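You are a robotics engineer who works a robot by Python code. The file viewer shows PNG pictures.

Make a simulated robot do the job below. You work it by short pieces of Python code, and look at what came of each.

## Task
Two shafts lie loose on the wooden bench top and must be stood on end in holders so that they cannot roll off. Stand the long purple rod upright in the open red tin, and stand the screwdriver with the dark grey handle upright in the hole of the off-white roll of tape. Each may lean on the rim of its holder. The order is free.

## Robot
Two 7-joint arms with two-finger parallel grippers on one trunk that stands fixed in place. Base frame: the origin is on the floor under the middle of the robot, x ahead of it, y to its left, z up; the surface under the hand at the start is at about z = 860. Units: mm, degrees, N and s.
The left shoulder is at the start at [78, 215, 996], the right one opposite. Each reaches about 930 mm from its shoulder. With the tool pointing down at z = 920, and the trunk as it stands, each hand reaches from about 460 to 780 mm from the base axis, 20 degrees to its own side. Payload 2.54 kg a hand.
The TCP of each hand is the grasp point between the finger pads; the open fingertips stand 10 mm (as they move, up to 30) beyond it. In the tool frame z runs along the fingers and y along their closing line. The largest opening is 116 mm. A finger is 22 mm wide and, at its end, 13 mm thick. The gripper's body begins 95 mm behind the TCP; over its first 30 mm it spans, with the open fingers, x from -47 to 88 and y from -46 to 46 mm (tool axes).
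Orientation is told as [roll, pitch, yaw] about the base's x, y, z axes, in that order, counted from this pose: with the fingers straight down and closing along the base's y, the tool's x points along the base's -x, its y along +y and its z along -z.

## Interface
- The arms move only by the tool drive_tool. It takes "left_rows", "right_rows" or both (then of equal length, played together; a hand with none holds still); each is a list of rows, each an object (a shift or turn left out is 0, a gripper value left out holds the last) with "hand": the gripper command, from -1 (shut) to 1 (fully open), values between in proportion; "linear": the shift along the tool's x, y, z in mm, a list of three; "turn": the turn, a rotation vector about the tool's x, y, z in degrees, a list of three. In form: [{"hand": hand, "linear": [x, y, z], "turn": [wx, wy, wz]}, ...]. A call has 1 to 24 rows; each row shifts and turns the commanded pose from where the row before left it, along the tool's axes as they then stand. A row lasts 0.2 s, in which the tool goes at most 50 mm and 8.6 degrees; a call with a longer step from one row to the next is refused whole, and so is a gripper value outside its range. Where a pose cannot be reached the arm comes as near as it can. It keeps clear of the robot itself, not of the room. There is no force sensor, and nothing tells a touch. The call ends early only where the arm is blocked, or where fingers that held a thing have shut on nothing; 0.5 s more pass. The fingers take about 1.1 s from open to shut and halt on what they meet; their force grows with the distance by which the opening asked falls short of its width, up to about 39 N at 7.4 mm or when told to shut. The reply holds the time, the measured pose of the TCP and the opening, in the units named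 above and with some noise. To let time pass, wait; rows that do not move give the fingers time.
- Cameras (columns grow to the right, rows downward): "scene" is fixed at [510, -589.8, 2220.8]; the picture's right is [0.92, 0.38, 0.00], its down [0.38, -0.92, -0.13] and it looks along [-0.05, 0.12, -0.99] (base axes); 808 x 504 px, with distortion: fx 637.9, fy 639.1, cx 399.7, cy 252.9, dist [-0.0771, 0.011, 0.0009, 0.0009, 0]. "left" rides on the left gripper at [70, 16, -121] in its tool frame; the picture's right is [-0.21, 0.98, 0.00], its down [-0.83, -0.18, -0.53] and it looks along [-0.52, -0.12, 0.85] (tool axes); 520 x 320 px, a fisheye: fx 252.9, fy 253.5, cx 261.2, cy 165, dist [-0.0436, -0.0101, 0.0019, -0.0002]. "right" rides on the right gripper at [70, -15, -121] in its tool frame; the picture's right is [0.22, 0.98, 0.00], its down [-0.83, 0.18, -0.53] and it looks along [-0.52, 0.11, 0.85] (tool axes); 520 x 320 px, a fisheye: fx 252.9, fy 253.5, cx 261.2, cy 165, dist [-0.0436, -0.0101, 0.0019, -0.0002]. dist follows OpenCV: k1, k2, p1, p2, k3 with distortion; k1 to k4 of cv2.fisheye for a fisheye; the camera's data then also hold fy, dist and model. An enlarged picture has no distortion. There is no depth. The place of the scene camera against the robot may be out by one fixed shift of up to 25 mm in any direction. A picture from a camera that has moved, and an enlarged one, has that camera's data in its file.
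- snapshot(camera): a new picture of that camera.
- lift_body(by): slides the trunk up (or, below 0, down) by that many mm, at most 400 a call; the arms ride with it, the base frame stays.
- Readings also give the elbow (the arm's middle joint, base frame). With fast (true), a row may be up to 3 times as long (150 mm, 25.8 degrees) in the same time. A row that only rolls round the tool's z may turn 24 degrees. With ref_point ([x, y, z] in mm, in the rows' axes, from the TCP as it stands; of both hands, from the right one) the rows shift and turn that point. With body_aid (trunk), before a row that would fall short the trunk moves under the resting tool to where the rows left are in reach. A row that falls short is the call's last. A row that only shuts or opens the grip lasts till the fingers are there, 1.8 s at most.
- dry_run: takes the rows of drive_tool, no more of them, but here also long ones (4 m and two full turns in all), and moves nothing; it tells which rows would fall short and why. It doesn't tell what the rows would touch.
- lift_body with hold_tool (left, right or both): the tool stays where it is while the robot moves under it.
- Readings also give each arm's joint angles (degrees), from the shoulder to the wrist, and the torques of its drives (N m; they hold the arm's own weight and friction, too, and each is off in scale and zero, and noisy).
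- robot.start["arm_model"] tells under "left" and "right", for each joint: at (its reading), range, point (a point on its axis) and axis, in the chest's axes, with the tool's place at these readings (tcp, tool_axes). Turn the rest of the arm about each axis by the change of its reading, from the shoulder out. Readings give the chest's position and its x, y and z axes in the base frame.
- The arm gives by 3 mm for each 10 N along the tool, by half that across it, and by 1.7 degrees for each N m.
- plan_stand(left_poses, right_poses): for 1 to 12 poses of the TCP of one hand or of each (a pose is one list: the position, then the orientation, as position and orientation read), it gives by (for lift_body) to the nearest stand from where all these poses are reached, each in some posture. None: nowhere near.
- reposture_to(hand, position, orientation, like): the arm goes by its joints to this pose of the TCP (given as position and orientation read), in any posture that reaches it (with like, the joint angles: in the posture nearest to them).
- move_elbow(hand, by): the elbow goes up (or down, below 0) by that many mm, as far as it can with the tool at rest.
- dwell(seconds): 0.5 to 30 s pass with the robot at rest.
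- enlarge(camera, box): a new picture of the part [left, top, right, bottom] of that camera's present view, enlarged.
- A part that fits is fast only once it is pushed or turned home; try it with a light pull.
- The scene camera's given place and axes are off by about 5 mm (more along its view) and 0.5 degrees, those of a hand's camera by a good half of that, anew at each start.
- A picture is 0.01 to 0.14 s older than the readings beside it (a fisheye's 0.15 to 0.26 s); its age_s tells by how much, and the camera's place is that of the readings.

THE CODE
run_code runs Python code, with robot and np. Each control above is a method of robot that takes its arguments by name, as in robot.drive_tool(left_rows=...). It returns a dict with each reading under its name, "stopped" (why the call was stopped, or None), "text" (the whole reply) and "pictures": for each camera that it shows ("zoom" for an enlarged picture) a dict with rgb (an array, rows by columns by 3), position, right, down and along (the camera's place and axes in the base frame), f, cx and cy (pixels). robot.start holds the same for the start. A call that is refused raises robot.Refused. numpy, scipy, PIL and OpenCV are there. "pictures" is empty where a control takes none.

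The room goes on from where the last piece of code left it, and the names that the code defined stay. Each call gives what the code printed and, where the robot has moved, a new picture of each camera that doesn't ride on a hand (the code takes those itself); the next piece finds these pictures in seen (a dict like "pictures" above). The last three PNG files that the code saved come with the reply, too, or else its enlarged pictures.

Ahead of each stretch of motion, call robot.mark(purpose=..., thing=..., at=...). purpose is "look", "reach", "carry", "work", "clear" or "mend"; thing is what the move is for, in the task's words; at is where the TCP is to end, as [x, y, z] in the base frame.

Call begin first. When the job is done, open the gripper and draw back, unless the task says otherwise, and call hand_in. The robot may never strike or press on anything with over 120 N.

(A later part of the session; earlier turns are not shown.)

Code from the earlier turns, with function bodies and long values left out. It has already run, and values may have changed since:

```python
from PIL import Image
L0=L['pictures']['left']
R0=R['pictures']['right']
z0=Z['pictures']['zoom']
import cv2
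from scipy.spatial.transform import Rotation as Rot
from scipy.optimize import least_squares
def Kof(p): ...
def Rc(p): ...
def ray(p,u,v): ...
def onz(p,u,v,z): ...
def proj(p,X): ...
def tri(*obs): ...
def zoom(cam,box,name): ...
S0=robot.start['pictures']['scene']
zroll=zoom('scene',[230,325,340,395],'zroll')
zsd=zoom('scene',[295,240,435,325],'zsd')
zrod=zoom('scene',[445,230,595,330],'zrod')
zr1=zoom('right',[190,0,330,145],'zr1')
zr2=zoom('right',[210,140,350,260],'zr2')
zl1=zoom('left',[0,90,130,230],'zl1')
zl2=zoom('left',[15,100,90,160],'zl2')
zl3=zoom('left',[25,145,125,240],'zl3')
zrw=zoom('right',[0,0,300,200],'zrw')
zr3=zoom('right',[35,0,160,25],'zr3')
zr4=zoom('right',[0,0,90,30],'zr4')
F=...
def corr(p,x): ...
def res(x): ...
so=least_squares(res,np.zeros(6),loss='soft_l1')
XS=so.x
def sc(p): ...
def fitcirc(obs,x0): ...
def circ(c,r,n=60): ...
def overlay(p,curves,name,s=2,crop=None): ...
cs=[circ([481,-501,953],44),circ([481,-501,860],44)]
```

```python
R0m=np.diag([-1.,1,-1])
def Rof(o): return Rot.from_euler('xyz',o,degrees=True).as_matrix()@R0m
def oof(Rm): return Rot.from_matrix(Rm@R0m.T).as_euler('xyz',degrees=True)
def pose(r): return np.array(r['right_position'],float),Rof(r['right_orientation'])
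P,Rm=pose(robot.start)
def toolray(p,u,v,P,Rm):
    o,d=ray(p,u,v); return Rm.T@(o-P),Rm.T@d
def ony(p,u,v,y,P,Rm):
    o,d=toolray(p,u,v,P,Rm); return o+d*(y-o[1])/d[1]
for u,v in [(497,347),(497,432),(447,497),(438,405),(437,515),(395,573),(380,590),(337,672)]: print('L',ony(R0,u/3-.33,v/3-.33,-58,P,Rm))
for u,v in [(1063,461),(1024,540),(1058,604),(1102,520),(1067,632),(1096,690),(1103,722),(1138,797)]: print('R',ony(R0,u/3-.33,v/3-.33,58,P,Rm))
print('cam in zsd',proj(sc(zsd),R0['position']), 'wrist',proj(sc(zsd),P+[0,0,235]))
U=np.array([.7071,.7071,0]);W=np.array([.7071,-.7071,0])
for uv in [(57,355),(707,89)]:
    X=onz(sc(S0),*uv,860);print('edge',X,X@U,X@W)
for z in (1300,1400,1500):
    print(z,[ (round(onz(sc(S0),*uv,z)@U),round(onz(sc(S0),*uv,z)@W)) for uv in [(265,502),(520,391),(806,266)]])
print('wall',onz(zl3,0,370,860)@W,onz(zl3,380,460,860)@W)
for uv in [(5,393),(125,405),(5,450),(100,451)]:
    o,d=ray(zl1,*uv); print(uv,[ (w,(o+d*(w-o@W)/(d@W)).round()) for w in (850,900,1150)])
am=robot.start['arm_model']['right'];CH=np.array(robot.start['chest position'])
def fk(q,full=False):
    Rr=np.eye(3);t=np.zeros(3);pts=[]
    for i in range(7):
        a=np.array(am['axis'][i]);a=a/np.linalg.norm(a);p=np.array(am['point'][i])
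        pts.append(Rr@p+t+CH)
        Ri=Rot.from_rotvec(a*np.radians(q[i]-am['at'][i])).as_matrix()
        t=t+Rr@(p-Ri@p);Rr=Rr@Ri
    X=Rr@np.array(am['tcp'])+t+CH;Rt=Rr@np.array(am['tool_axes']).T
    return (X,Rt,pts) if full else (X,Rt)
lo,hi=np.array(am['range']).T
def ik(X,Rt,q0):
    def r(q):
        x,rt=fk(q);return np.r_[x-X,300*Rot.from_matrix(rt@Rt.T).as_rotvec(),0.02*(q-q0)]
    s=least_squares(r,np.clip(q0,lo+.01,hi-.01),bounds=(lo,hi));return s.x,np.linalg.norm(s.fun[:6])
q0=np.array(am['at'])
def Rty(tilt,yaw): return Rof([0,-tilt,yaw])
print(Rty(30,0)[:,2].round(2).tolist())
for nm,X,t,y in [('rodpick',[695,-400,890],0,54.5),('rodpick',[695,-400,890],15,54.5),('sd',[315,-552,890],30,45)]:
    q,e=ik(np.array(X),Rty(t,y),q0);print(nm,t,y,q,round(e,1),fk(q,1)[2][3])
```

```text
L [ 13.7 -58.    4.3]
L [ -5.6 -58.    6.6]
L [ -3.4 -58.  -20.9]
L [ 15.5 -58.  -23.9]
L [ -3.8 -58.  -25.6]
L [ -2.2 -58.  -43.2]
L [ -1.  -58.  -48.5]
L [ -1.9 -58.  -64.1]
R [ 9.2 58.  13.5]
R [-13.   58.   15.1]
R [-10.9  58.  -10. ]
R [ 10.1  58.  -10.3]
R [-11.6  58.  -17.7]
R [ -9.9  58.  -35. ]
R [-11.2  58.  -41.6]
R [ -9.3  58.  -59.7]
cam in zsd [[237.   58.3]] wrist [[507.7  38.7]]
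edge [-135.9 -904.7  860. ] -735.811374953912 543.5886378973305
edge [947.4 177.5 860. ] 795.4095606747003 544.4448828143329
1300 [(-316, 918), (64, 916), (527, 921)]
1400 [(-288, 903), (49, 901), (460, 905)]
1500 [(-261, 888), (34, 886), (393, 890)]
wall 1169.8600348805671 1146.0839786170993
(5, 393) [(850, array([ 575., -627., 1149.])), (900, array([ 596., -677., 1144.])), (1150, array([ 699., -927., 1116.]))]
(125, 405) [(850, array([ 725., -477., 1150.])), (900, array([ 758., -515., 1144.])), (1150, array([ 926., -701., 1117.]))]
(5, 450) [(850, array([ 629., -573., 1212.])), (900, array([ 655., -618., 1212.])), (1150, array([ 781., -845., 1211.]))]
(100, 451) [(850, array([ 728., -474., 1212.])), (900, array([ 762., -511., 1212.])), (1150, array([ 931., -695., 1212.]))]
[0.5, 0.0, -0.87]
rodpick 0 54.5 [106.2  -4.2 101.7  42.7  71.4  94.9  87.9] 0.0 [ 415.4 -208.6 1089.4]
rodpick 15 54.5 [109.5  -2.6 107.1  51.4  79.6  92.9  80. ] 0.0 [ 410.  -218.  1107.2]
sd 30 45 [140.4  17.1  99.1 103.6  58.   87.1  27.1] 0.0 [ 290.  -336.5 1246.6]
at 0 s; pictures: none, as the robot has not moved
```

```python
from scipy.interpolate import PchipInterpolator
for z in (860,863,866): print(z,[round(np.linalg.norm(onz(zr1,u,v,z)[:2]-[480.3,-501.4]),1) for u,v in [(245,425),(170,350),(319,362),(195,403),(298,404)]])
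qp,_=ik(np.array([695,-400,890]),Rty(15,54.5),q0)
for y in (54.5,35,15,0,-20):
  for zz in (1125,1015):
    Rt=Rty(15+78,y)
    X=np.array([481,-501,zz])+45*np.array([np.cos(np.radians(y)),np.sin(np.radians(y)),0])-25*Rt[:,2]
    q,e=ik(X,Rt,qp);print('fwd',y,zz,q,round(e,1),fk(q,1)[2][3],fk(q,1)[2][5])
Rg=Rty(15,54.5); f=np.array([.581,.814,0]); ft=Rg.T@f; print('foot dir in tool',ft.round(2).tolist())
for t in (-63,63,93): print(t,(Rty(t,54.5)@ft).round(2).tolist())
```

```text
860 [np.float64(41.7), np.float64(41.3), np.float64(42.5), np.float64(40.5), np.float64(42.4)]
863 [np.float64(40.6), np.float64(40.9), np.float64(42.1), np.float64(39.6), np.float64(41.6)]
866 [np.float64(39.5), np.float64(40.6), np.float64(41.8), np.float64(38.7), np.float64(40.9)]
fwd 54.5 1125 [155.   30.  125.3  80.9  84.4 115.   59.4] 0.0 [ 212.8 -403.9 1258. ] [ 356.3 -675.7 1111.3]
fwd 54.5 1015 [144.6  35.7 128.9  84.3  82.  115.   44.8] 0.0 [ 247.3 -431.7 1212.5] [ 356.3 -675.7 1001.3]
fwd 35 1125 [148.4  15.9 111.7  98.1 105.4 115.   56.4] 0.0 [ 257.7 -328.6 1274. ] [ 305.2 -624.1 1111.3]
fwd 35 1015 [140.3  23.9 118.6 101.3 103.  115.   40.9] 0.0 [ 285.1 -372.5 1230.1] [ 305.2 -624.1 1001.3]
fwd 15 1125 [144.6   4.  105.9 113.8 121.7 108.   57.8] 0.0 [ 283.6 -258.5 1275.9] [ 273.7 -556.5 1111.3]
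fwd 15 1015 [134.6  12.2 113.7 117.1 125.2 113.5  43.1] 0.0 [ 324.1 -306.7 1227.3] [ 273.7 -556.5 1001.3]
fwd 0 1125 [140.5  -5.9 103.2 123.5 134.5 100.   61.3] 0.0 [ 303.8 -198.2 1262.9] [ 266.4 -501.  1111.3]
fwd 0 1015 [132.    3.3 113.7 127.2 141.4 107.4  46.6] 0.0 [ 341.9 -253.4 1222.8] [ 266.4 -501.  1001.3]
fwd -20 1125 [129.9 -21.4  98.1 132.4 151.7  84.1  71.4] 0.0 [ 335.2 -105.4 1206.7] [ 279.3 -427.6 1111.3]
fwd -20 1015 [129.6 -10.6 117.4 136.5 164.   91.5  51.2] 0.0 [ 351.4 -167.8 1209.5] [ 279.3 -427.6 1001.3]
foot dir in tool [-0.97, -0.0, 0.26]
-63 [0.12, 0.17, -0.98]
63 [0.39, 0.54, 0.74]
93 [0.12, 0.17, 0.98]
at 0 s; pictures: none, as the robot has not moved
```

```python
def hd(y): return np.array([np.cos(np.radians(y)),np.sin(np.radians(y)),0])
for y in (54.5,70,85,100,120):
  for zz in (1125,1015):
    Rt=Rty(-63,y)
    X=np.array([481,-501,zz])-45*hd(y)-25*Rt[:,2]
    q,e=ik(X,Rt,qp);print('tin',y,zz,q,round(e,1),fk(q,1)[2][3],fk(q,1)[2][5])
qs,_=ik(np.array([315,-552,890]),Rty(30,45),q0)
for y in (45,70,90,110,130):
  for zz in (1090,985):
    Rt=Rty(-60,y)
    X=np.array([311,-729,zz])-20*Rt[:,2]
    q,e=ik(X,Rt,qs);print('roll',y,zz,q,round(e,1),fk(q,1)[2][3],fk(q,1)[2][5])
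def meas(n=6):
    rs=[robot.snapshot(camera='right') for _ in range(n)]
    Ps=np.array([r['right_position'] for r in rs]); Rs=Rot.from_matrix([Rof(r['right_orientation']) for r in rs]).mean().as_matrix()
    return Ps.mean(0),Rs,rs
def mkrows(P,Rm,poses,hands=None):
    rows=[]
    for i,(X,Rt) in enumerate(poses):
        row={'linear':(Rm.T@(X-P)).tolist(),'turn':np.degrees(Rot.from_matrix(Rm.T@Rt).as_rotvec()).tolist()}
        if hands is not None and hands[i] is not None: row['hand']=float(hands[i])
        rows.append(row);P,Rm=X,Rt
    return rows
def chk(rows): print(len(rows),'rows; max step',round(max(np.linalg.norm(r['linear']) for r in rows),1),round(max(np.linalg.norm(r['turn']) for r in rows),1))
def ease(t): return 0.5*(t*t*(3-2*t))+0.5*t
def hcmd(w): return w/58-1
P,Rm,rs=meas(10);print(P,oof(Rm),np.array([r['right_position'] for r in rs]).std(0))
print(np.array([Rm.T@(r['pictures']['right']['position']-P) for r in rs]).mean(0))
```

```text
tin 54.5 1125 [105.2 -20.2  71.9  71.3  25.7  86.3  57.7] 0.0 [ 399.3 -111.7 1089.5] [ 589.3 -349.  1243.1]
tin 54.5 1015 [ 89.1 -23.   65.7  82.1  38.3  82.5  58.6] 0.0 [407.1 -94.8 998.4] [ 589.4 -349.1 1133.1]
tin 70 1125 [ 95.4 -23.   55.4  83.8  46.5  77.8  36.7] 0.0 [ 403.8  -93.2 1037.9] [ 544.8 -325.6 1243.1]
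tin 70 1015 [ 76.6 -23.   47.8  94.1  60.   78.1  37.2] 0.0 [399.8 -91.7 932.4] [ 544.8 -325.6 1133.1]
tin 85 1125 [ 88.9 -23.   44.9  94.6  66.1  74.5  16.4] 0.0 [ 405.6  -91.  1003.5] [ 497.2 -315.1 1243.1]
tin 85 1015 [ 70.5 -23.   40.3 104.8  77.2  74.6  18.9] 0.0 [391.2 -89.9 900.6] [ 497.2 -315.1 1133.1]
tin 100 1125 [ 86.9 -23.   41.2 103.7  83.1  73.8  -2.9] 0.0 [405.4 -90.2 993. ] [ 448.5 -317.2 1243.1]
tin 100 1015 [ 68.  -23.   38.  114.2  94.1  73.5   0.2] 0.0 [386.8 -89.4 887.6] [ 448.5 -317.2 1133.1]
tin 120 1125 [ 90.2 -23.   43.8 112.7 102.3  77.3 -28.3] 0.0 [ 405.3  -90.8 1011. ] [ 387.6 -339.4 1243.1]
tin 120 1015 [ 70.6 -23.   42.2 123.6 115.5  77.  -25.9] 0.0 [391.5 -90.4 900.8] [ 387.6 -339.4 1133.1]
roll 45 1090 [104.4   4.7  69.8  74.4  34.9  71.5  50. ] 0.0 [ 412.3 -262.4 1088.6] [ 467.1 -572.8 1217.6]
roll 45 985 [95.   1.8 76.5 83.4 40.1 64.2 54.3] 0.0 [ 425.3 -244.9 1030.4] [ 467.1 -572.8 1112.6]
roll 70 1090 [113.1  -7.1  76.7  96.7  46.2  44.7  21. ] 0.0 [ 397.5 -190.7 1137.1] [ 386.5 -521.5 1217.6]
roll 70 985 [106.   -8.5  85.5 105.2  53.8  34.4  22.2] 0.0 [ 412.9 -182.5 1093.1] [ 386.5 -521.5 1112.6]
roll 90 1090 [137.5 -10.7  93.6 108.5  49.9  22.1  -7.2] 0.0 [ 313.4 -169.2 1251. ] [ 310.9 -508.2 1217.6]
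roll 90 985 [101.2  -7.5  77.9 117.4 102.7  42.3 -33.6] 0.0 [ 419.8 -188.6 1067.6] [ 310.9 -508.2 1112.6]
roll 110 1090 [120.4  -3.2  70.8 113.8 103.3  57.  -61. ] 0.0 [ 376.6 -214.  1178.8] [ 235.4 -521.6 1217.6]
roll 110 985 [ 96.1   2.3  71.6 123.  126.3  69.6 -62.3] 0.0 [ 424.1 -247.8 1038.5] [ 235.4 -521.6 1112.6]
roll 130 1090 [131.1   4.8  71.8 111.7 107.   72.1 -84.3] 0.0 [ 335.1 -262.8 1228.6] [ 169.  -559.9 1217.6]
roll 130 985 [108.3  12.1  75.2 120.8 129.1  85.8 -87.7] 0.0 [ 397.2 -307.1 1106.4] [ 169.  -559.9 1112.6]
Traceback (most recent call last):
  File "code12", line 28, in <module>
    P,Rm,rs=meas(10);print(P,oof(Rm),np.array([r['right_position'] for r in rs]).std(0))
            ~~~~^^^^
  File "code12", line 16, in meas
    Ps=np.array([r['right_position'] for r in rs]); Rs=Rot.from_matrix([Rof(r['right_orientation']) for r in rs]).mean().as_matrix()
                 ~^^^^^^^^^^^^^^^^^^
KeyError: 'right_position'
at 0 s; pictures: none, as the robot has not moved
```

```python
def camavg(n=8,cam='right'):
    ps=[robot.snapshot(camera=cam)['pictures'][cam] for _ in range(n)]
    return ps
ps=camavg(6)
print([p['position'].tolist() for p in ps])
P,Rm=pose(robot.start)
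def tinpose(y,zz):
    Rt=Rty(-63,y); return np.array([481,-501,zz])-45*hd(y)-25*Rt[:,2],Rt
way=[(np.array([680,-425,980.]),Rty(15,54.5)),(np.array([693,-405,892.]),Rty(15,54.5)),(np.array([680,-405,980.]),Rty(0,54.5)),(np.array([600,-450,1100.]),Rty(-35,60)),tinpose(65,1125),tinpose(65,1015)]
d=robot.dry_run(right_rows=mkrows(P,Rm,way));print(d)
```

```text
[[375.1, -512.4, 1259.4], [375.1, -512.4, 1259.4], [375.1, -512.4, 1259.4], [375.1, -512.4, 1259.4], [375.1, -512.4, 1259.4], [375.1, -512.4, 1259.4]]
{'stopped': None, 'text': 'every row is in reach', 'every row is in reach': '', 'pictures': {}}
at 0 s; pictures: scene
```

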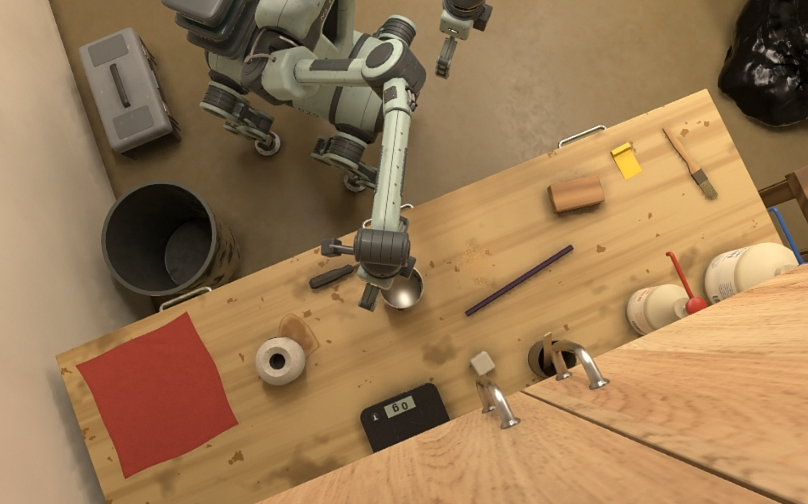

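```python
butt=np.array([302.6,-565.5,871.5]);sdir=hd(45)
Rg=Rty(30,45); G=butt+32*sdir-Rg@np.array([2.5,0,25]); print(G)
pre=G-65*Rg[:,2]
N=11;poses=[]
for i in range(1,N+1):
    t=ease(i/N)
    c1=P+(pre-P)*np.array([.45,.45,.2]); c2=pre-60*Rg[:,2]+20*sdir
    X=(1-t)**3*P+3*(1-t)**2*t*c1+3*(1-t)*t*t*c2+t**3*pre
    poses.append((X,Rty(30*t,45*t)))
rows=mkrows(P,Rm,poses,[hcmd(48)]*N);chk(rows)
d=robot.dry_run(right_rows=rows);print(d['text'])
if d['text']=='every row is in reach':
    robot.mark(purpose='reach',thing='screwdriver with the dark grey handle',at=G.tolist())
    r=robot.drive_tool(right_rows=rows);print(r['text'],pre,oof(Rg))
    R1=robot.snapshot(camera='right')['pictures']['right']
    Image.fromarray(R1['rgb']).resize((1560,960),Image.BICUBIC).save('R1.png')
    za=zoom('right',[180,70,350,240],'za')
    zs1=zoom('scene',[190,200,430,400],'zs1')
```

```text
[ 317.9 -550.2  894.4]
11 rows; max step 34.1 6.1
every row is in reach
time_s: 2.6
left_position: [404.5, -56.1, 1092.9]
left_orientation: [-0.1, 0.0, 0.2]
left_gripper_width: 116.1
left_joint angles: [122.4, 9.3, -72.7, 84.4, -57.7, 112.5, -93.2]
left_joint torques: [14.72, 1.97, 4.37, -3.57, 0.13, 0.09, -0.14]
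left_elbow: [368.9, 252.1, 1187.1]
right_position: [295.4, -572.1, 950.4]
right_orientation: [-0.4, -30.1, 45.2]
right_gripper_width: 48.0
right_joint angles: [148.7, 17.4, 95.0, 97.3, 50.2, 91.2, 32.5]
right_joint torques: [7.46, -11.16, -4.5, -5.36, 0.52, 0.66, 0.1]
right_elbow: [250.2, -341.2, 1275.1]
right joints allow a turn about the tool's z of: [150.0, -220.0]
trunk travel left (down, up): [-232.0, 57.0]
chest position: [47.7, 0.1, 995.0]
chest axes: [[1.0, 0.0, 0.0], [0.0, 1.0, 0.0001], [0.0, -0.0001, 1.0]] [ 294.9 -573.2  950.7] [  0. -30.  45.]
za (520, 520, 3) 696.4 247.1 293.2
zs1 (507, 808, 3) 1599.9 632.3 133.7
at 3 s; pictures: scene, R1.png, za.png, zs1.png
```

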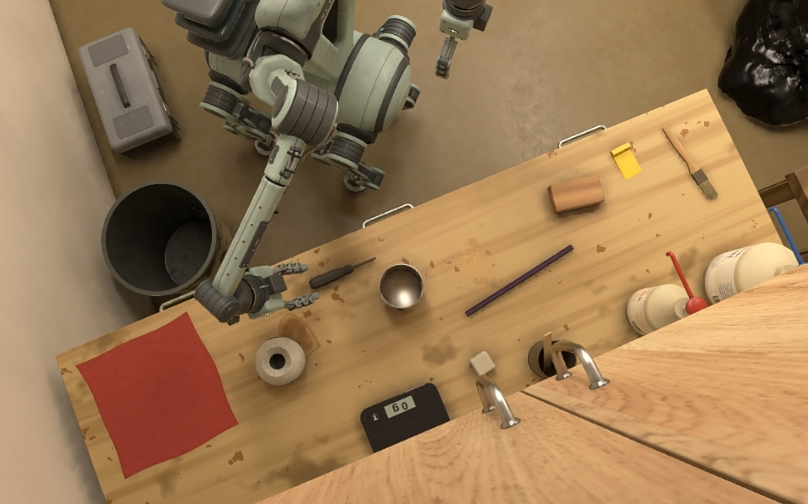

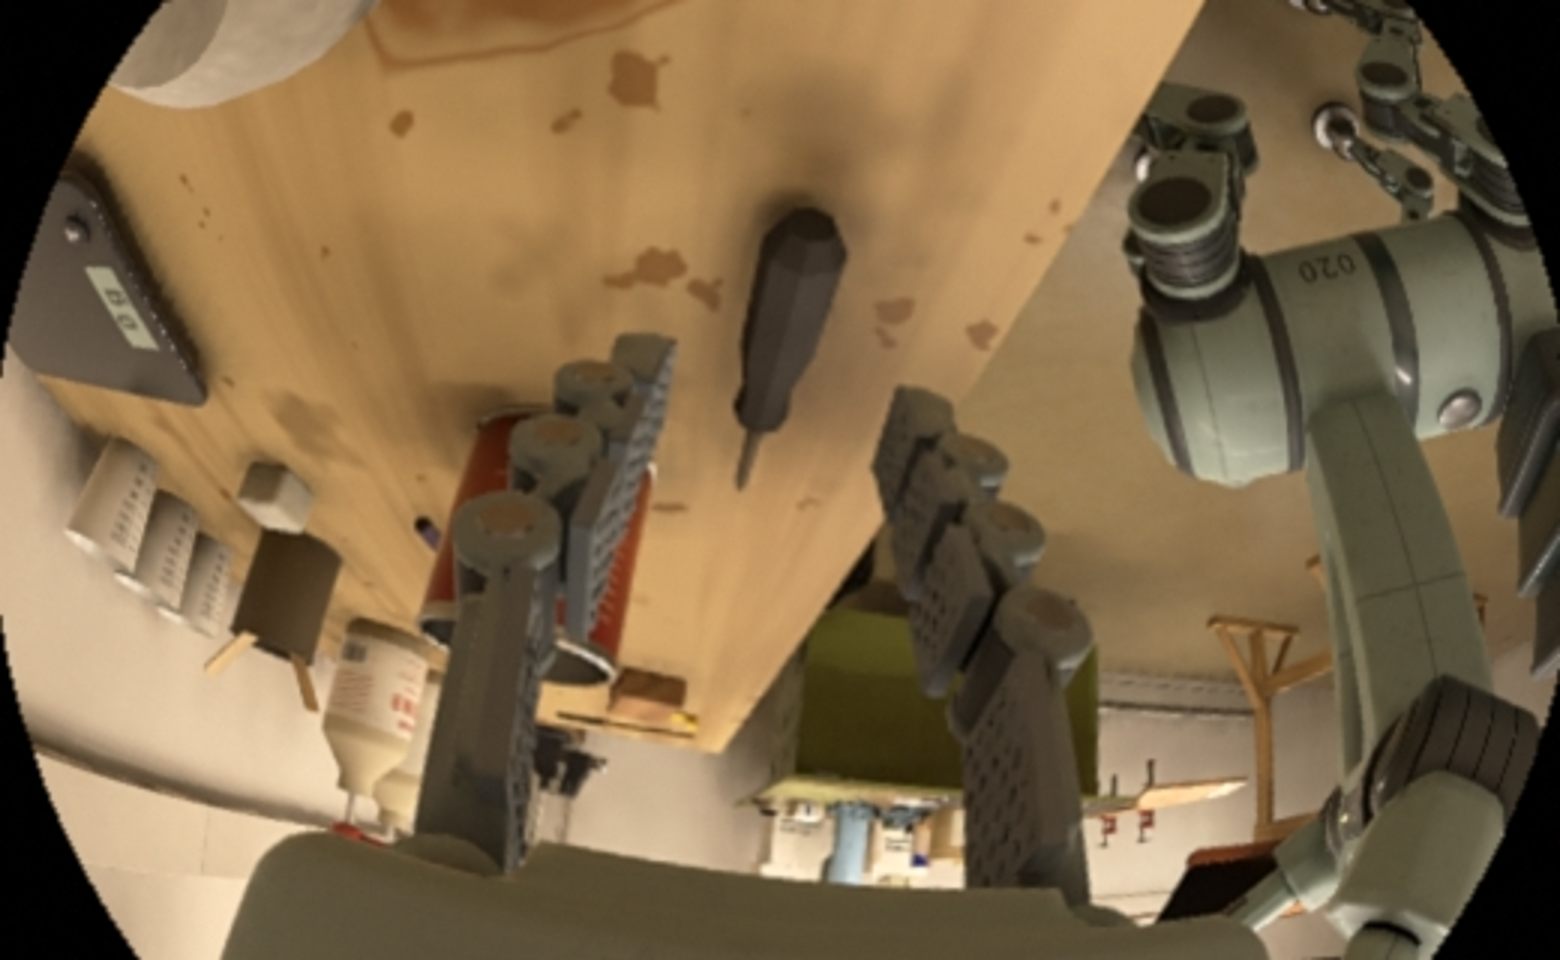

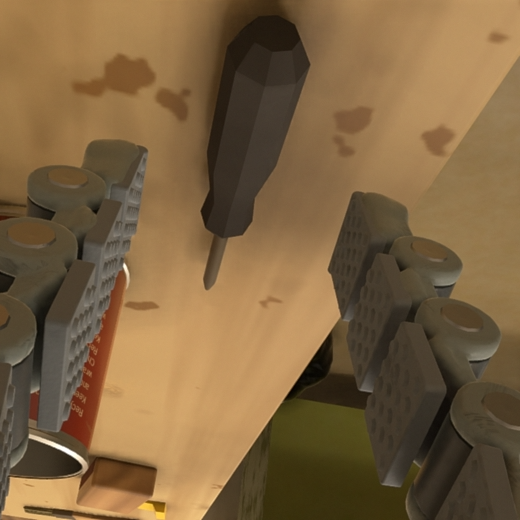

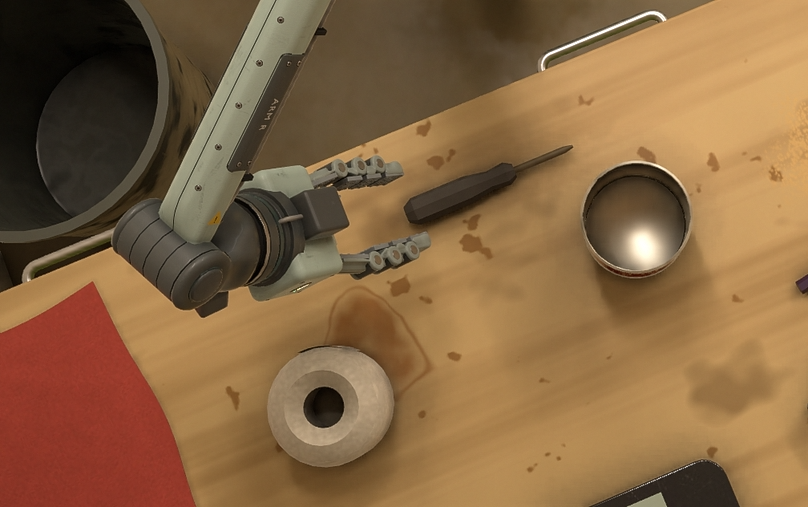

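```python
P,Rm=pose(r)
print('cam in tool',Rm.T@(za['position']-P), 'start', pose(robot.start)[1].T@(R0['position']-pose(robot.start)[0]))
def pair(p,uvL,uvR,w,P,Rm):
    def rs(x): return np.r_[proj(p,P+Rm@[x[0],x[1]-w/2,x[2]])[0]-uvL,proj(p,P+Rm@[x[0],x[1]+w/2,x[2]])[0]-uvR]
    s=least_squares(rs,[10,0,20]);return s.x,s.fun
print('tip48',pair(za,(147,149),(356,193),48,P,Rm))
print('tip116',pair(R0,(497/3-.33,347/3-.33),(1063/3-.33,461/3-.33),116,*pose(robot.start)))
print('tip',tri((za,207,289),(zr1,353,232),(zl2,404,332)),tri((za,207,289),(zr1,353,232)))
print('butt',tri((za,272,33),(sc(zsd),87,269)),onz(za,272,33,871.5))
for a,b in [((130,75),(156,57)),((173,102),(196,57)),((270,301),(430,235)),((141,305),(351,350))]:
    print('stain',tri((za,*a),(zr1,*b)))
zb=zoom('right',[30,0,140,45],'zb')
zs2=zoom('scene',[295,240,395,305],'zs2')
zl5=zoom('left',[0,90,70,170],'zl5')
```

```text
cam in tool [  71.2  -15.1 -120.2] start [  70.4  -16.1 -120. ]
tip48 (array([12.7, -0.9, 26.2]), array([-0.1,  0.5,  0.1, -0.5]))
tip116 (array([10.9, -2. , 10.1]), array([-0. ,  0.2,  0.1, -0.2]))
tip (array([ 407.2, -459.6,  870.3]), [1.9, 0.8, 1.6]) (array([ 406.4, -459.6,  869.9]), [1.2, 1.2])
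butt (array([ 302.3, -565.6,  868.7]), [0.2, 0.2]) [ 300.8 -567.7  871.5]
stain (array([ 357.2, -567.1,  858.5]), [0.8, 0.8])
stain (array([ 353.5, -549.7,  856.9]), [0.3, 0.3])
stain (array([ 400.2, -418.5,  856.8]), [1.3, 1.3])
stain (array([ 465.3, -442.4,  858. ]), [1.0, 1.0])
zb (520, 520, 3) 332.2 712.3 712.3
zs2 (507, 808, 3) 4962.9 830.6 100.7
zl5 (520, 520, 3) 238.3 510.8 510.8
at 3 s; pictures: zb.png, zs2.png, zl5.png
```

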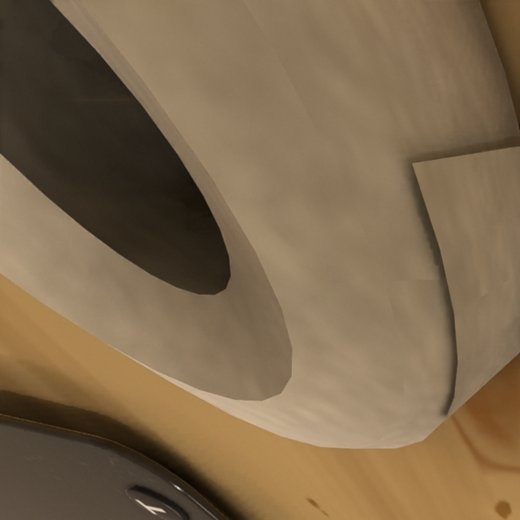

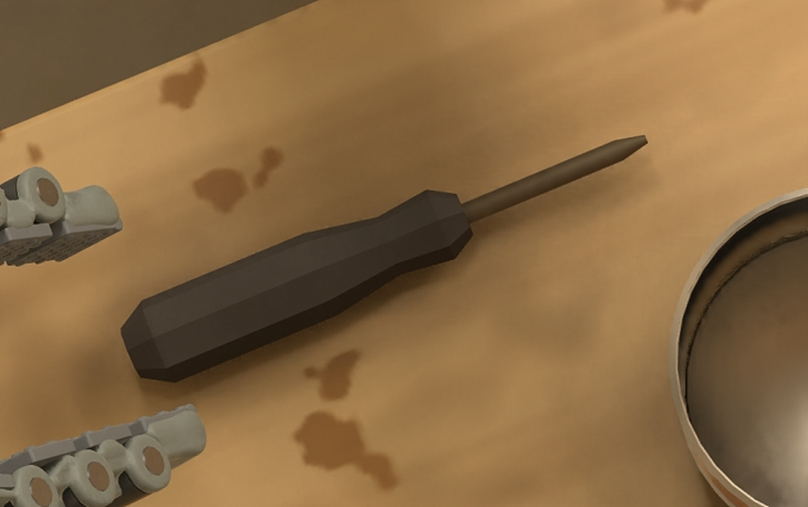

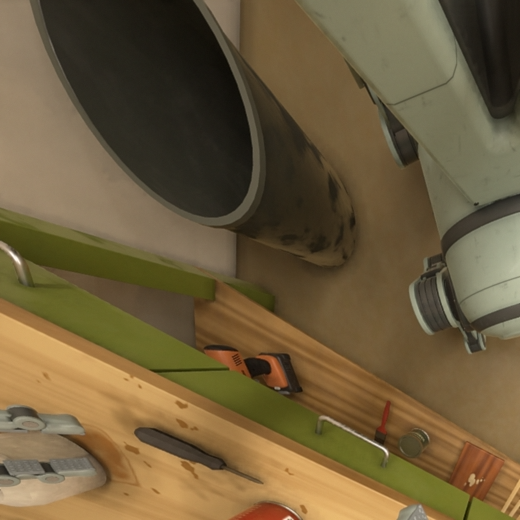

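```python
print('roll hole',fitcirc([(sc(zroll),[(293,262),(409,262),(351,204),(351,322)]),(zr3,[(368,275),(383,257),(417,305),(402,324),(407,272),(378,308)]),(zb,[(0,156),(100,242),(200,294),(230,268),(190,175),(53,0)])],[300,-740,930,15]))
print('roll top',fitcirc([(sc(zroll),[(239,264),(451,264),(345,157),(345,372)]),(zr3,[(335,250),(360,216),(427,305),(402,343)]),(zb,[(292,360),(250,401),(180,382),(275,280)])],[300,-740,930,25]))
butt=np.array([301.3,-565.3,869.8]);sdir=hd(45.4)
Rg=Rty(30,45.4); G=butt+32*sdir-Rg@np.array([2.5,0,24.5]); print(G)
def line(P,Rm,X,Rt,N):
    rv=Rot.from_matrix(Rm.T@Rt).as_rotvec()
    return [(P+(X-P)*ease(i/N),Rm@Rot.from_rotvec(rv*ease(i/N)).as_matrix()) for i in range(1,N+1)]
def show(r):
    print({k:v for k,v in r.items() if k.startswith('right') or k in('stopped','time_s','chest position')})
rows=mkrows(P,Rm,line(P,Rm,G,Rg,5))+[{'hand':-1}];chk(rows)
robot.mark(purpose='reach',thing='screwdriver with the dark grey handle',at=G.tolist())
r=robot.drive_tool(right_rows=rows);show(r)
rG=r
zc=zoom('right',[180,70,350,280],'zc')
zs3=zoom('scene',[270,230,400,315],'zs3')
zl6=zoom('left',[15,100,90,160],'zl6')
```

```text
roll hole (array([ 310.8, -729.1,  928.9,   16.1]), array([-0.4, -0.1, -0.4,  0. ,  0.1, -0.2, -1.2, -0.5,  0.2,  0.7, -0.4,
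        0.2,  0.7,  0.9,  0.4,  0.1]))
roll top (array([ 310.7, -728.8,  938.6,   28.7]), array([-0.4,  0.3, -0.5,  0.6, -0.3, -0. , -1.5, -0.8,  0.5,  0.5,  0.4,
        1.3]))
[ 316.7 -549.7  892.3]
Traceback (most recent call last):
  File "code16", line 11, in <module>
    rows=mkrows(P,Rm,line(P,Rm,G,Rg,5))+[{'hand':-1}];chk(rows)
                                                      ~~~^^^^^^
  File "code12", line 25, in chk
    def chk(rows): print(len(rows),'rows; max step',round(max(np.linalg.norm(r['linear']) for r in rows),1),round(max(np.linalg.norm(r['turn']) for r in rows),1))
                                                          ~~~^^^^^^^^^^^^^^^^^^^^^^^^^^^^^^^^^^^^^^^^^^^
  File "code12", line 25, in <genexpr>
    def chk(rows): print(len(rows),'rows; max step',round(max(np.linalg.norm(r['linear']) for r in rows),1),round(max(np.linalg.norm(r['turn']) for r in rows),1))
                                                                             ~^^^^^^^^^^
KeyError: 'linear'
at 3 s; pictures: none, as the robot has not moved
```

```python
def chk(rows): print(len(rows),'rows; max step',round(max(np.linalg.norm(r.get('linear',0)) for r in rows),1),round(max(np.linalg.norm(r.get('turn',0)) for r in rows),1))
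chk(rows)
robot.mark(purpose='reach',thing='screwdriver with the dark grey handle',at=G.tolist())
r=robot.drive_tool(right_rows=rows);show(r)
rG=r
zc=zoom('right',[180,70,350,280],'zc')
zs3=zoom('scene',[270,230,400,315],'zs3')
zl6=zoom('left',[15,100,90,160],'zl6')
```

```text
6 rows; max step 16.3 0.1
{'stopped': None, 'time_s': 5.1, 'right_position': [316.6, -551.1, 893.0], 'right_orientation': [0.1, -29.8, 45.1], 'right_gripper_width': 23.6, 'right_joint angles': [144.1, 17.2, 100.9, 103.5, 54.8, 84.3, 29.5], 'right_joint torques': [8.18, -9.49, -4.48, -4.96, 0.37, 0.75, 0.03], 'right_elbow': [274.5, -335.9, 1259.2], "right joints allow a turn about the tool's z of": [150.0, -220.0], 'chest position': [47.7, 0.2, 995.0]}
zc (520, 520, 3) 553.6 249.2 231.2
zs3 (507, 808, 3) 3795.4 790.6 136.3
zl6 (520, 520, 3) 550.4 976.9 395.2
at 5 s; pictures: scene, zc.png, zs3.png, zl6.png
```

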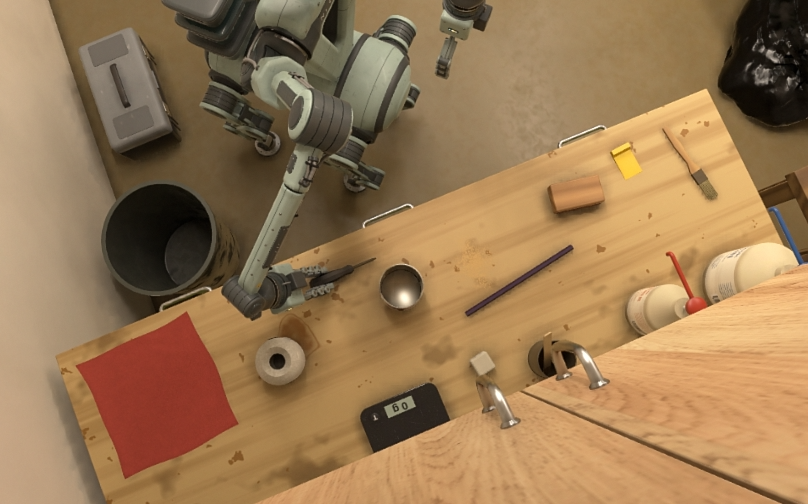

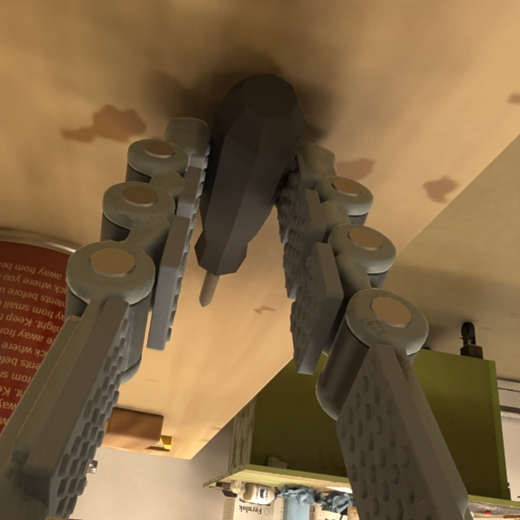

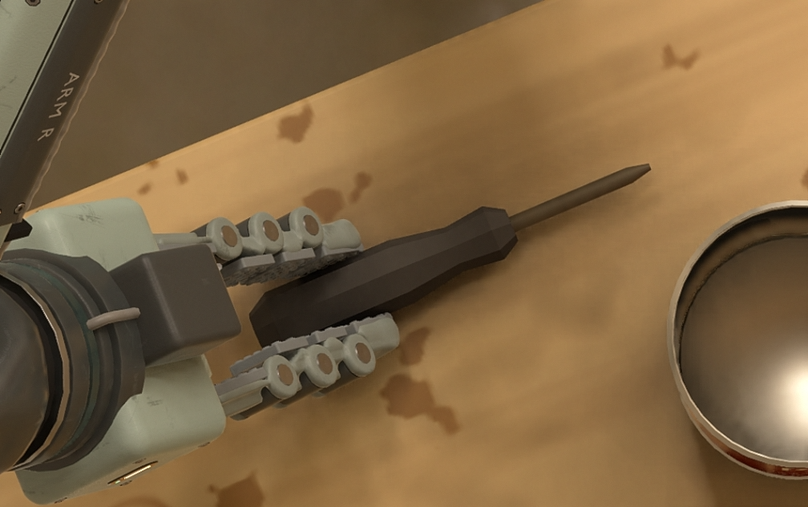

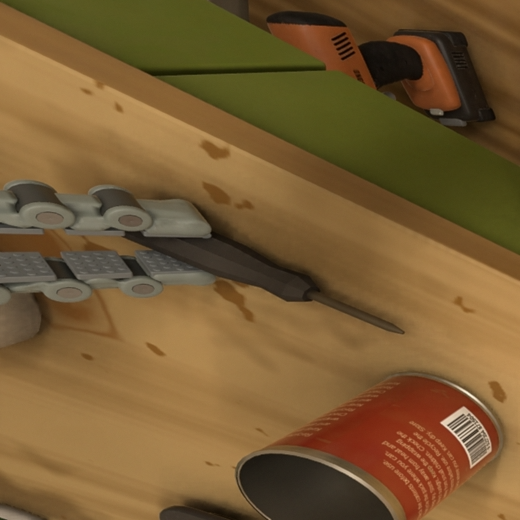

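```python
P,Rm=pose(rG)
def intool(p,P,Rm):
    q=dict(p);q['position']=Rm.T@(p['position']-P)
    for k in('right','down','along'):q[k]=Rm.T@p[k]
    return q
a=intool(sc(zsd),*pose(robot.start));b=intool(sc(zs3),P,Rm)
print('box',tri((a,700,115),(b,143,255)),tri((a,655,235),(b,170,350)))
tipT=Rm.T@(np.array([406.8,-459.8,870])-P);buttT=Rm.T@(butt-P);print(tipT,buttT,proj(zc,P+Rm@tipT))
ROLL=np.array([310.8,-729,938.6]);TIN=np.array([480.3,-501.3,953.])
def boxpts(x,y,z,n=5): return np.array([[i,j,k] for i in np.linspace(*x,n) for j in np.linspace(*y,n) for k in np.linspace(*z,n)])
HAND=np.vstack([boxpts((-47,88),(-46,46),(-135,-95),7),boxpts((-85,-40),(-25,25),(-160,-115)),boxpts((-45,45),(-45,45),(-280,-135)),boxpts((-12,12),(-35,35),(-95,29),7)])
def cyl(pts,c,rad):
    dr=np.linalg.norm(pts[:,:2]-c[:2],axis=1)-rad;dz=pts[:,2]-c[2]
    return np.where((dr>0)|(dz>0),np.hypot(np.maximum(dr,0),np.maximum(dz,0)),np.maximum(dr,dz)).min()
def report(poses,obj=None,q=None):
    for X,Rt in poses:
        h=X+HAND@Rt.T;s=f'{X} hand: tab {h[:,2].min()-859:.0f} tin {cyl(h,TIN,44):.0f} roll {cyl(h,ROLL,50):.0f}'
        if obj is not None:
            o=X+obj@Rt.T;s+=f' | obj tab {o[:,2].min()-859:.0f} tin {cyl(o,TIN,44):.0f} roll {cyl(o,ROLL,50):.0f}'
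        if q is not None:
            q,e=ik(X,Rt,q);s+=f' q {q.round()} e {e:.0f}'
        print(s)
YAW=65
Rf=Rty(-60,YAW);Xf=np.array([310.8,-729,960])-Rf@tipT
def bez(p0,c1,c2,p3,t): return (1-t)**3*p0+3*(1-t)**2*t*c1+3*(1-t)*t*t*c2+t**3*p3
N=18;poses=[]
for i in range(1,N+1):
    t=ease(i/N);s=ease(np.clip((i-1.5)/(N-1.5),0,1))
    poses.append((bez(P,P+[0,0,160],Xf+[0,80,25],Xf,t),Rty(30-90*s,45.1+(YAW-45.1)*s)))
SD=np.linspace(buttT,tipT,15)
report(poses+[(Xf-[0,0,100],Rf)],SD,np.array(rG['right_joint angles']))
rows=mkrows(P,Rm,poses);chk(rows)
print(robot.dry_run(right_rows=mkrows(P,Rm,poses+[(Xf-[0,0,100],Rf)]))['text'])
```

```text
box (array([ -45.2,   13.4, -138. ]), [0.1, 0.1]) (array([ -46.3,  -18.7, -144.8]), [1.1, 1.1])
[-99.9   0.4  83.7] [29.6  0.8  9.8] [[203.4 305.9]]
[ 316.6 -551.3  908.2] hand: tab 18 tin 90 roll 27 | obj tab 26 tin 40 roll 114 q [145.  16. 100. 103.  54.  86.  31.] e 0
[ 316.7 -552.3  926.3] hand: tab 36 tin 91 roll 38 | obj tab 41 tin 40 roll 112 q [145.  14.  99. 101.  53.  88.  32.] e 0
[ 316.8 -554.3  946.5] hand: tab 56 tin 92 roll 61 | obj tab 54 tin 42 roll 109 q [145.  12.  97. 100.  51.  89.  34.] e 0
[ 316.9 -557.8  967.6] hand: tab 77 tin 95 roll 89 | obj tab 65 tin 43 roll 105 q [144.   9.  96.  98.  49.  90.  35.] e 0
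[ 317.2 -562.8  988.9] hand: tab 99 tin 99 roll 95 | obj tab 75 tin 45 roll 103 q [143.   6.  94.  96.  47.  90.  37.] e 0
[ 317.5 -569.6 1009.4] hand: tab 120 tin 108 roll 94 | obj tab 84 tin 48 roll 106 q [142.   4.  93.  93.  44.  90.  38.] e 0
[ 317.8 -578.1 1028.4] hand: tab 140 tin 120 roll 95 | obj tab 92 tin 53 roll 112 q [140.   2.  91.  90.  42.  90.  38.] e 0
[ 318.2 -588.3 1045.5] hand: tab 157 tin 134 roll 100 | obj tab 97 tin 61 roll 119 q [138.   1.  90.  88.  40.  89.  38.] e 0
[ 318.7 -599.9 1060.1] hand: tab 170 tin 149 roll 107 | obj tab 101 tin 73 roll 121 q [137.  -1.  88.  86.  37.  87.  38.] e 0
[ 319.1 -612.7 1072.1] hand: tab 182 tin 165 roll 114 | obj tab 104 tin 88 roll 116 q [134.  -2.  87.  85.  36.  84.  37.] e 0
[ 319.5 -626.3 1081.3] hand: tab 191 tin 180 roll 119 | obj tab 106 tin 107 roll 103 q [132.  -3.  86.  85.  34.  80.  37.] e 0
[ 319.8 -640.2 1087.8] hand: tab 198 tin 195 roll 121 | obj tab 106 tin 127 roll 84 q [130.  -4.  85.  85.  33.  75.  36.] e 0
[ 320.1 -654.1 1091.8] hand: tab 202 tin 185 roll 123 | obj tab 106 tin 149 roll 61 q [127.  -5.  84.  87.  32.  70.  35.] e 0
[ 320.4 -667.5 1093.6] hand: tab 205 tin 174 roll 126 | obj tab 105 tin 171 roll 39 q [125.  -6.  83.  88.  32.  64.  35.] e 0
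[ 320.5 -680.1 1093.7] hand: tab 206 tin 163 roll 127 | obj tab 104 tin 191 roll 25 q [122.  -7.  83.  90.  32.  59.  35.] e 0
[ 320.6 -691.4 1092.5] hand: tab 206 tin 154 roll 127 | obj tab 103 tin 210 roll 24 q [120.  -7.  83.  92.  32.  53.  35.] e 0
[ 320.7 -701.  1090.6] hand: tab 206 tin 146 roll 126 | obj tab 102 tin 227 roll 22 q [117.  -7.  82.  93.  33.  49.  35.] e 0
[ 320.7 -708.7 1088.4] hand: tab 205 tin 140 roll 125 | obj tab 101 tin 240 roll 21 q [116.  -7.  82.  94.  33.  45.  36.] e 0
[ 320.7 -708.7  988.4] hand: tab 105 tin 56 roll 25 | obj tab 1 tin 240 roll -50 q [108.  -8.  90. 102.  39.  35.  39.] e 0
18 rows; max step 21.8 7.0
every row is in reach
at 5 s; pictures: scene
```

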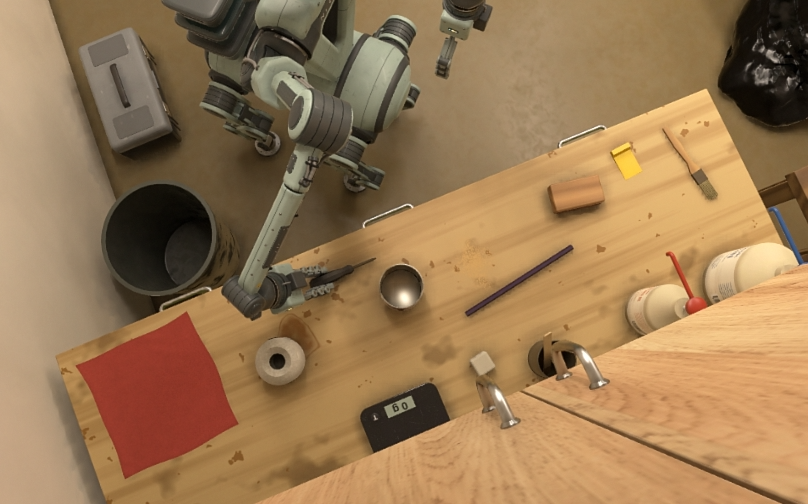

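```python
poses=[]
for i in range(1,N+1):
    t=ease(i/N);s=ease(np.clip((i-1.5)/(N-1.5),0,1))
    poses.append((bez(P,P+[0,0,165],Xf+[0,60,50],Xf,t),Rty(30-90*s,45.1+(YAW-45.1)*s)))
rows=mkrows(P,Rm,poses);chk(rows)
robot.mark(purpose='carry',thing='screwdriver with the dark grey handle, to the hole of the roll of tape',at=(Xf-[0,0,100]).tolist())
r=robot.drive_tool(right_rows=rows);show(r);print(Xf,oof(Rf))
zd=zoom('right',[180,90,330,250],'zd')
zs4=zoom('scene',[230,300,370,395],'zs4')
zl7=zoom('left',[0,125,50,185],'zl7')
```

```text
18 rows; max step 23.5 7.0
{'stopped': None, 'time_s': 9.2, 'right_position': [319.7, -709.4, 1087.3], 'right_orientation': [0.0, 59.9, 65.4], 'right_gripper_width': 23.6, 'right_joint angles': [116.5, -7.6, 83.1, 94.8, 32.3, 44.0, 35.5], 'right_joint torques': [12.79, -3.51, -9.42, -4.59, -0.78, -1.3, 0.09], 'right_elbow': [389.0, -189.1, 1152.5], "right joints allow a turn about the tool's z of": [160.0, -270.0], 'chest position': [47.6, 0.1, 995.5]}
[ 320.7 -708.7 1088.4] [ 0. 60. 65.]
zd (520, 520, 3) 758.6 281.6 242.2
zs4 (507, 808, 3) 3364.4 934.3 -248.3
zl7 (520, 520, 3) 226.3 485.1 485.1
at 9 s; pictures: scene, zd.png, zs4.png, zl7.png
```

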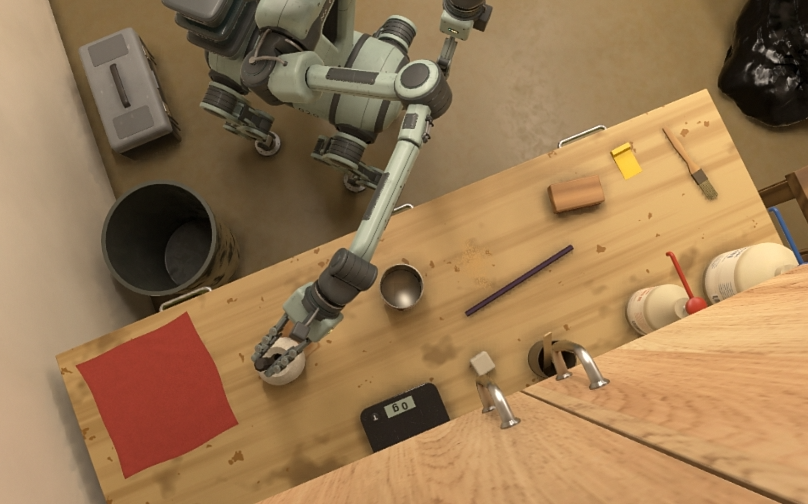

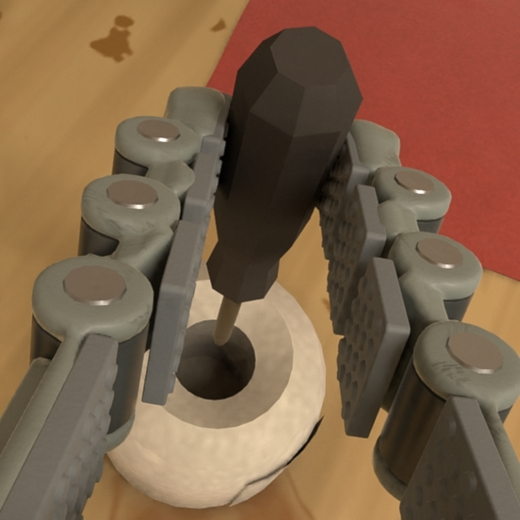

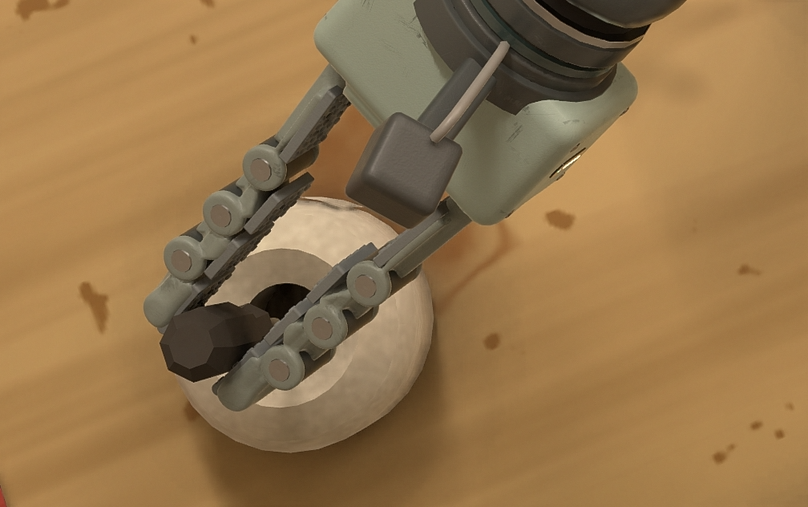

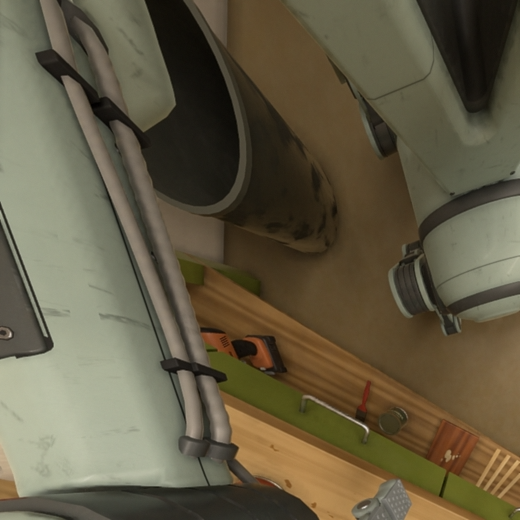

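```python
P,Rm=pose(r)
print('tip pred',P+Rm@tipT,proj(zd,P+Rm@tipT),'butt',P+Rm@buttT,proj(zd,P+Rm@buttT))
print('tip before in zd px',(np.array([204,306])-[zc['cx'],zc['cy']])/zc['f']*zd['f']+[zd['cx'],zd['cy']])
pts=[(255,358),(213,400),(186,391),(243,387),(200,323),(243,330)]
print([onz(zd,u,v,929) for u,v in pts])
print(fitcirc([(zd,pts),(zb,[(0,156),(100,242),(200,294),(230,268),(190,175),(53,0)]),(zr3,[(368,275),(383,257),(417,305),(402,324),(407,272),(378,308)])],[310,-729,929,16]))
s=least_squares(lambda x:[np.linalg.norm(onz(zd,u,v,929)[:2]-x[:2])-x[2] for u,v in pts],[310,-729,16]);print(s.x,s.fun)
print('tip seen',onz(zd,220,345,959))
overlay(zd,[circ([310.8,-729.1,929],16),circ(ROLL,28.7),np.linspace(P+Rm@buttT,P+Rm@tipT-[0,0,30],30)],'o1')
```

```text
tip pred [ 310.  -729.5  958.8] [[223.5 342. ]] butt [ 309.3 -730.3 1108. ] [[326.4  54.2]]
tip before in zd px [219.7 344.7]
[array([ 293.7, -729.3,  929. ]), array([ 313.9, -717.8,  929. ]), array([ 322.7, -723.7,  929. ]), array([ 301.6, -719.6,  929. ]), array([ 310.4, -748.4,  929. ]), array([ 294.9, -741.5,  929. ])]
(array([ 310.2, -730.8,  928.8,   16.4]), array([ 0.2, -2.8, -2. , -2.2,  1.3,  2.3, -0.4,  1.1,  2.2,  2.2,  1. ,
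       -0.6, -1.9, -1.3,  0.3,  0.2,  0.7, -0.3]))
[ 309.2 -733.    16. ] [-0.  -0.   0.4 -0.5 -0.5  0.6]
tip seen [ 311.6 -728.7  959. ]
at 9 s; pictures: o1.png
```

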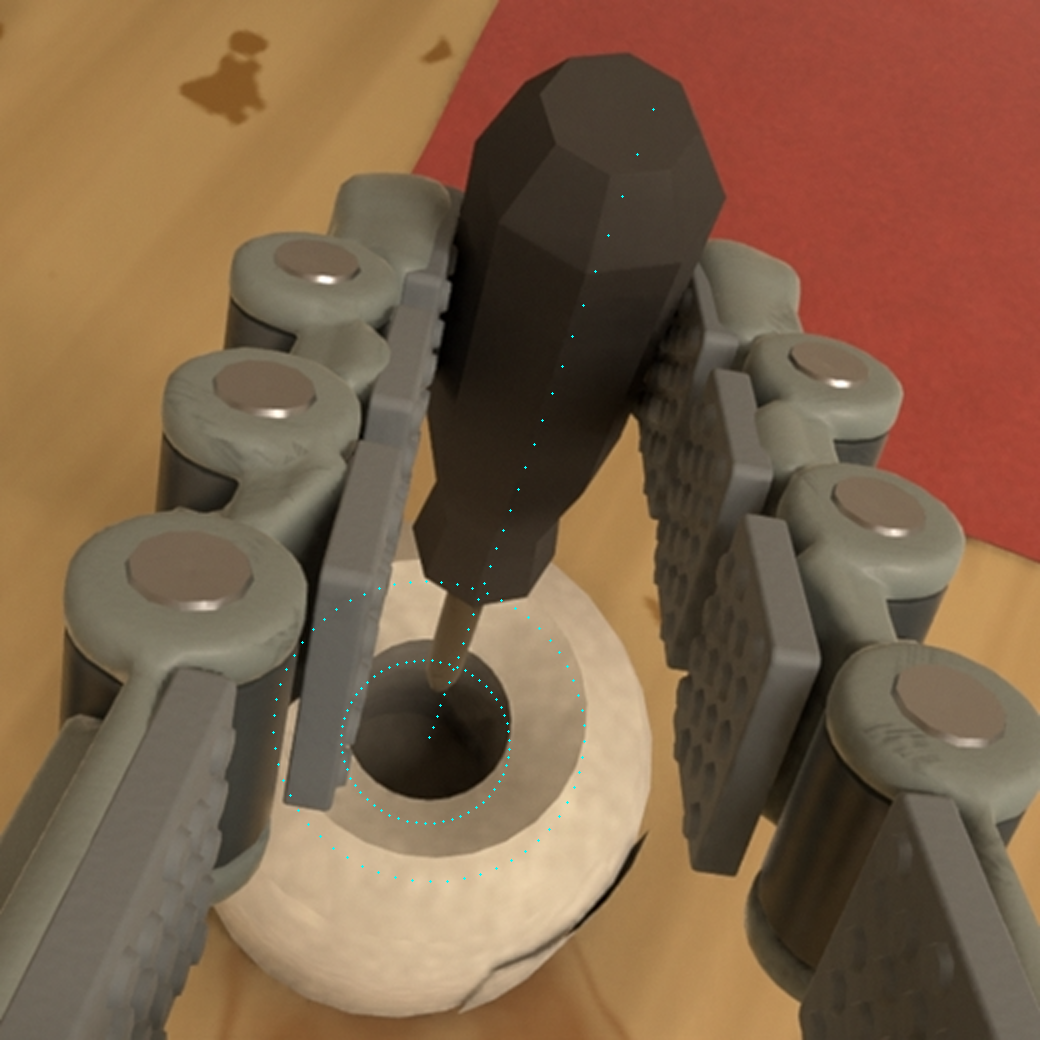

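```python
r3=r
R3=robot.snapshot(camera='right')['pictures']['right']
ze=zoom('right',[60,20,460,300],'ze')
zf=zoom('right',[100,60,260,220],'zf')
zg=zoom('right',[280,140,440,290],'zg')
def rect(p,c,half,z=859,res=0.5):
    g=np.arange(-half,half+1e-6,res);X,Y=np.meshgrid(g+c[0],g+c[1])
    pts=np.c_[X.ravel(),Y.ravel(),np.full(X.size,z)]
    uv=proj(p,pts).astype(np.float32)
    uv[(pts-p['position'])@p['along']<1]=-10
    im=cv2.remap(np.ascontiguousarray(p['rgb']),uv[:,0].reshape(X.shape),uv[:,1].reshape(X.shape),cv2.INTER_LINEAR)
    return im
ims=[rect(p,(330,-700),260,res=1) for p in (sc(z0),zrw,R1,ze,zf,zg)]
Image.fromarray(np.vstack([np.hstack(ims[:3]),np.hstack(ims[3:])])).save('rect.png')
```

```text
ze (520, 520, 3) 190.9 263.1 269.7
zf (520, 520, 3) 625.7 522.9 346.8
zg (520, 520, 3) 544.1 -41.0 98.1
at 9 s; pictures: zf.png, zg.png, rect.png
```

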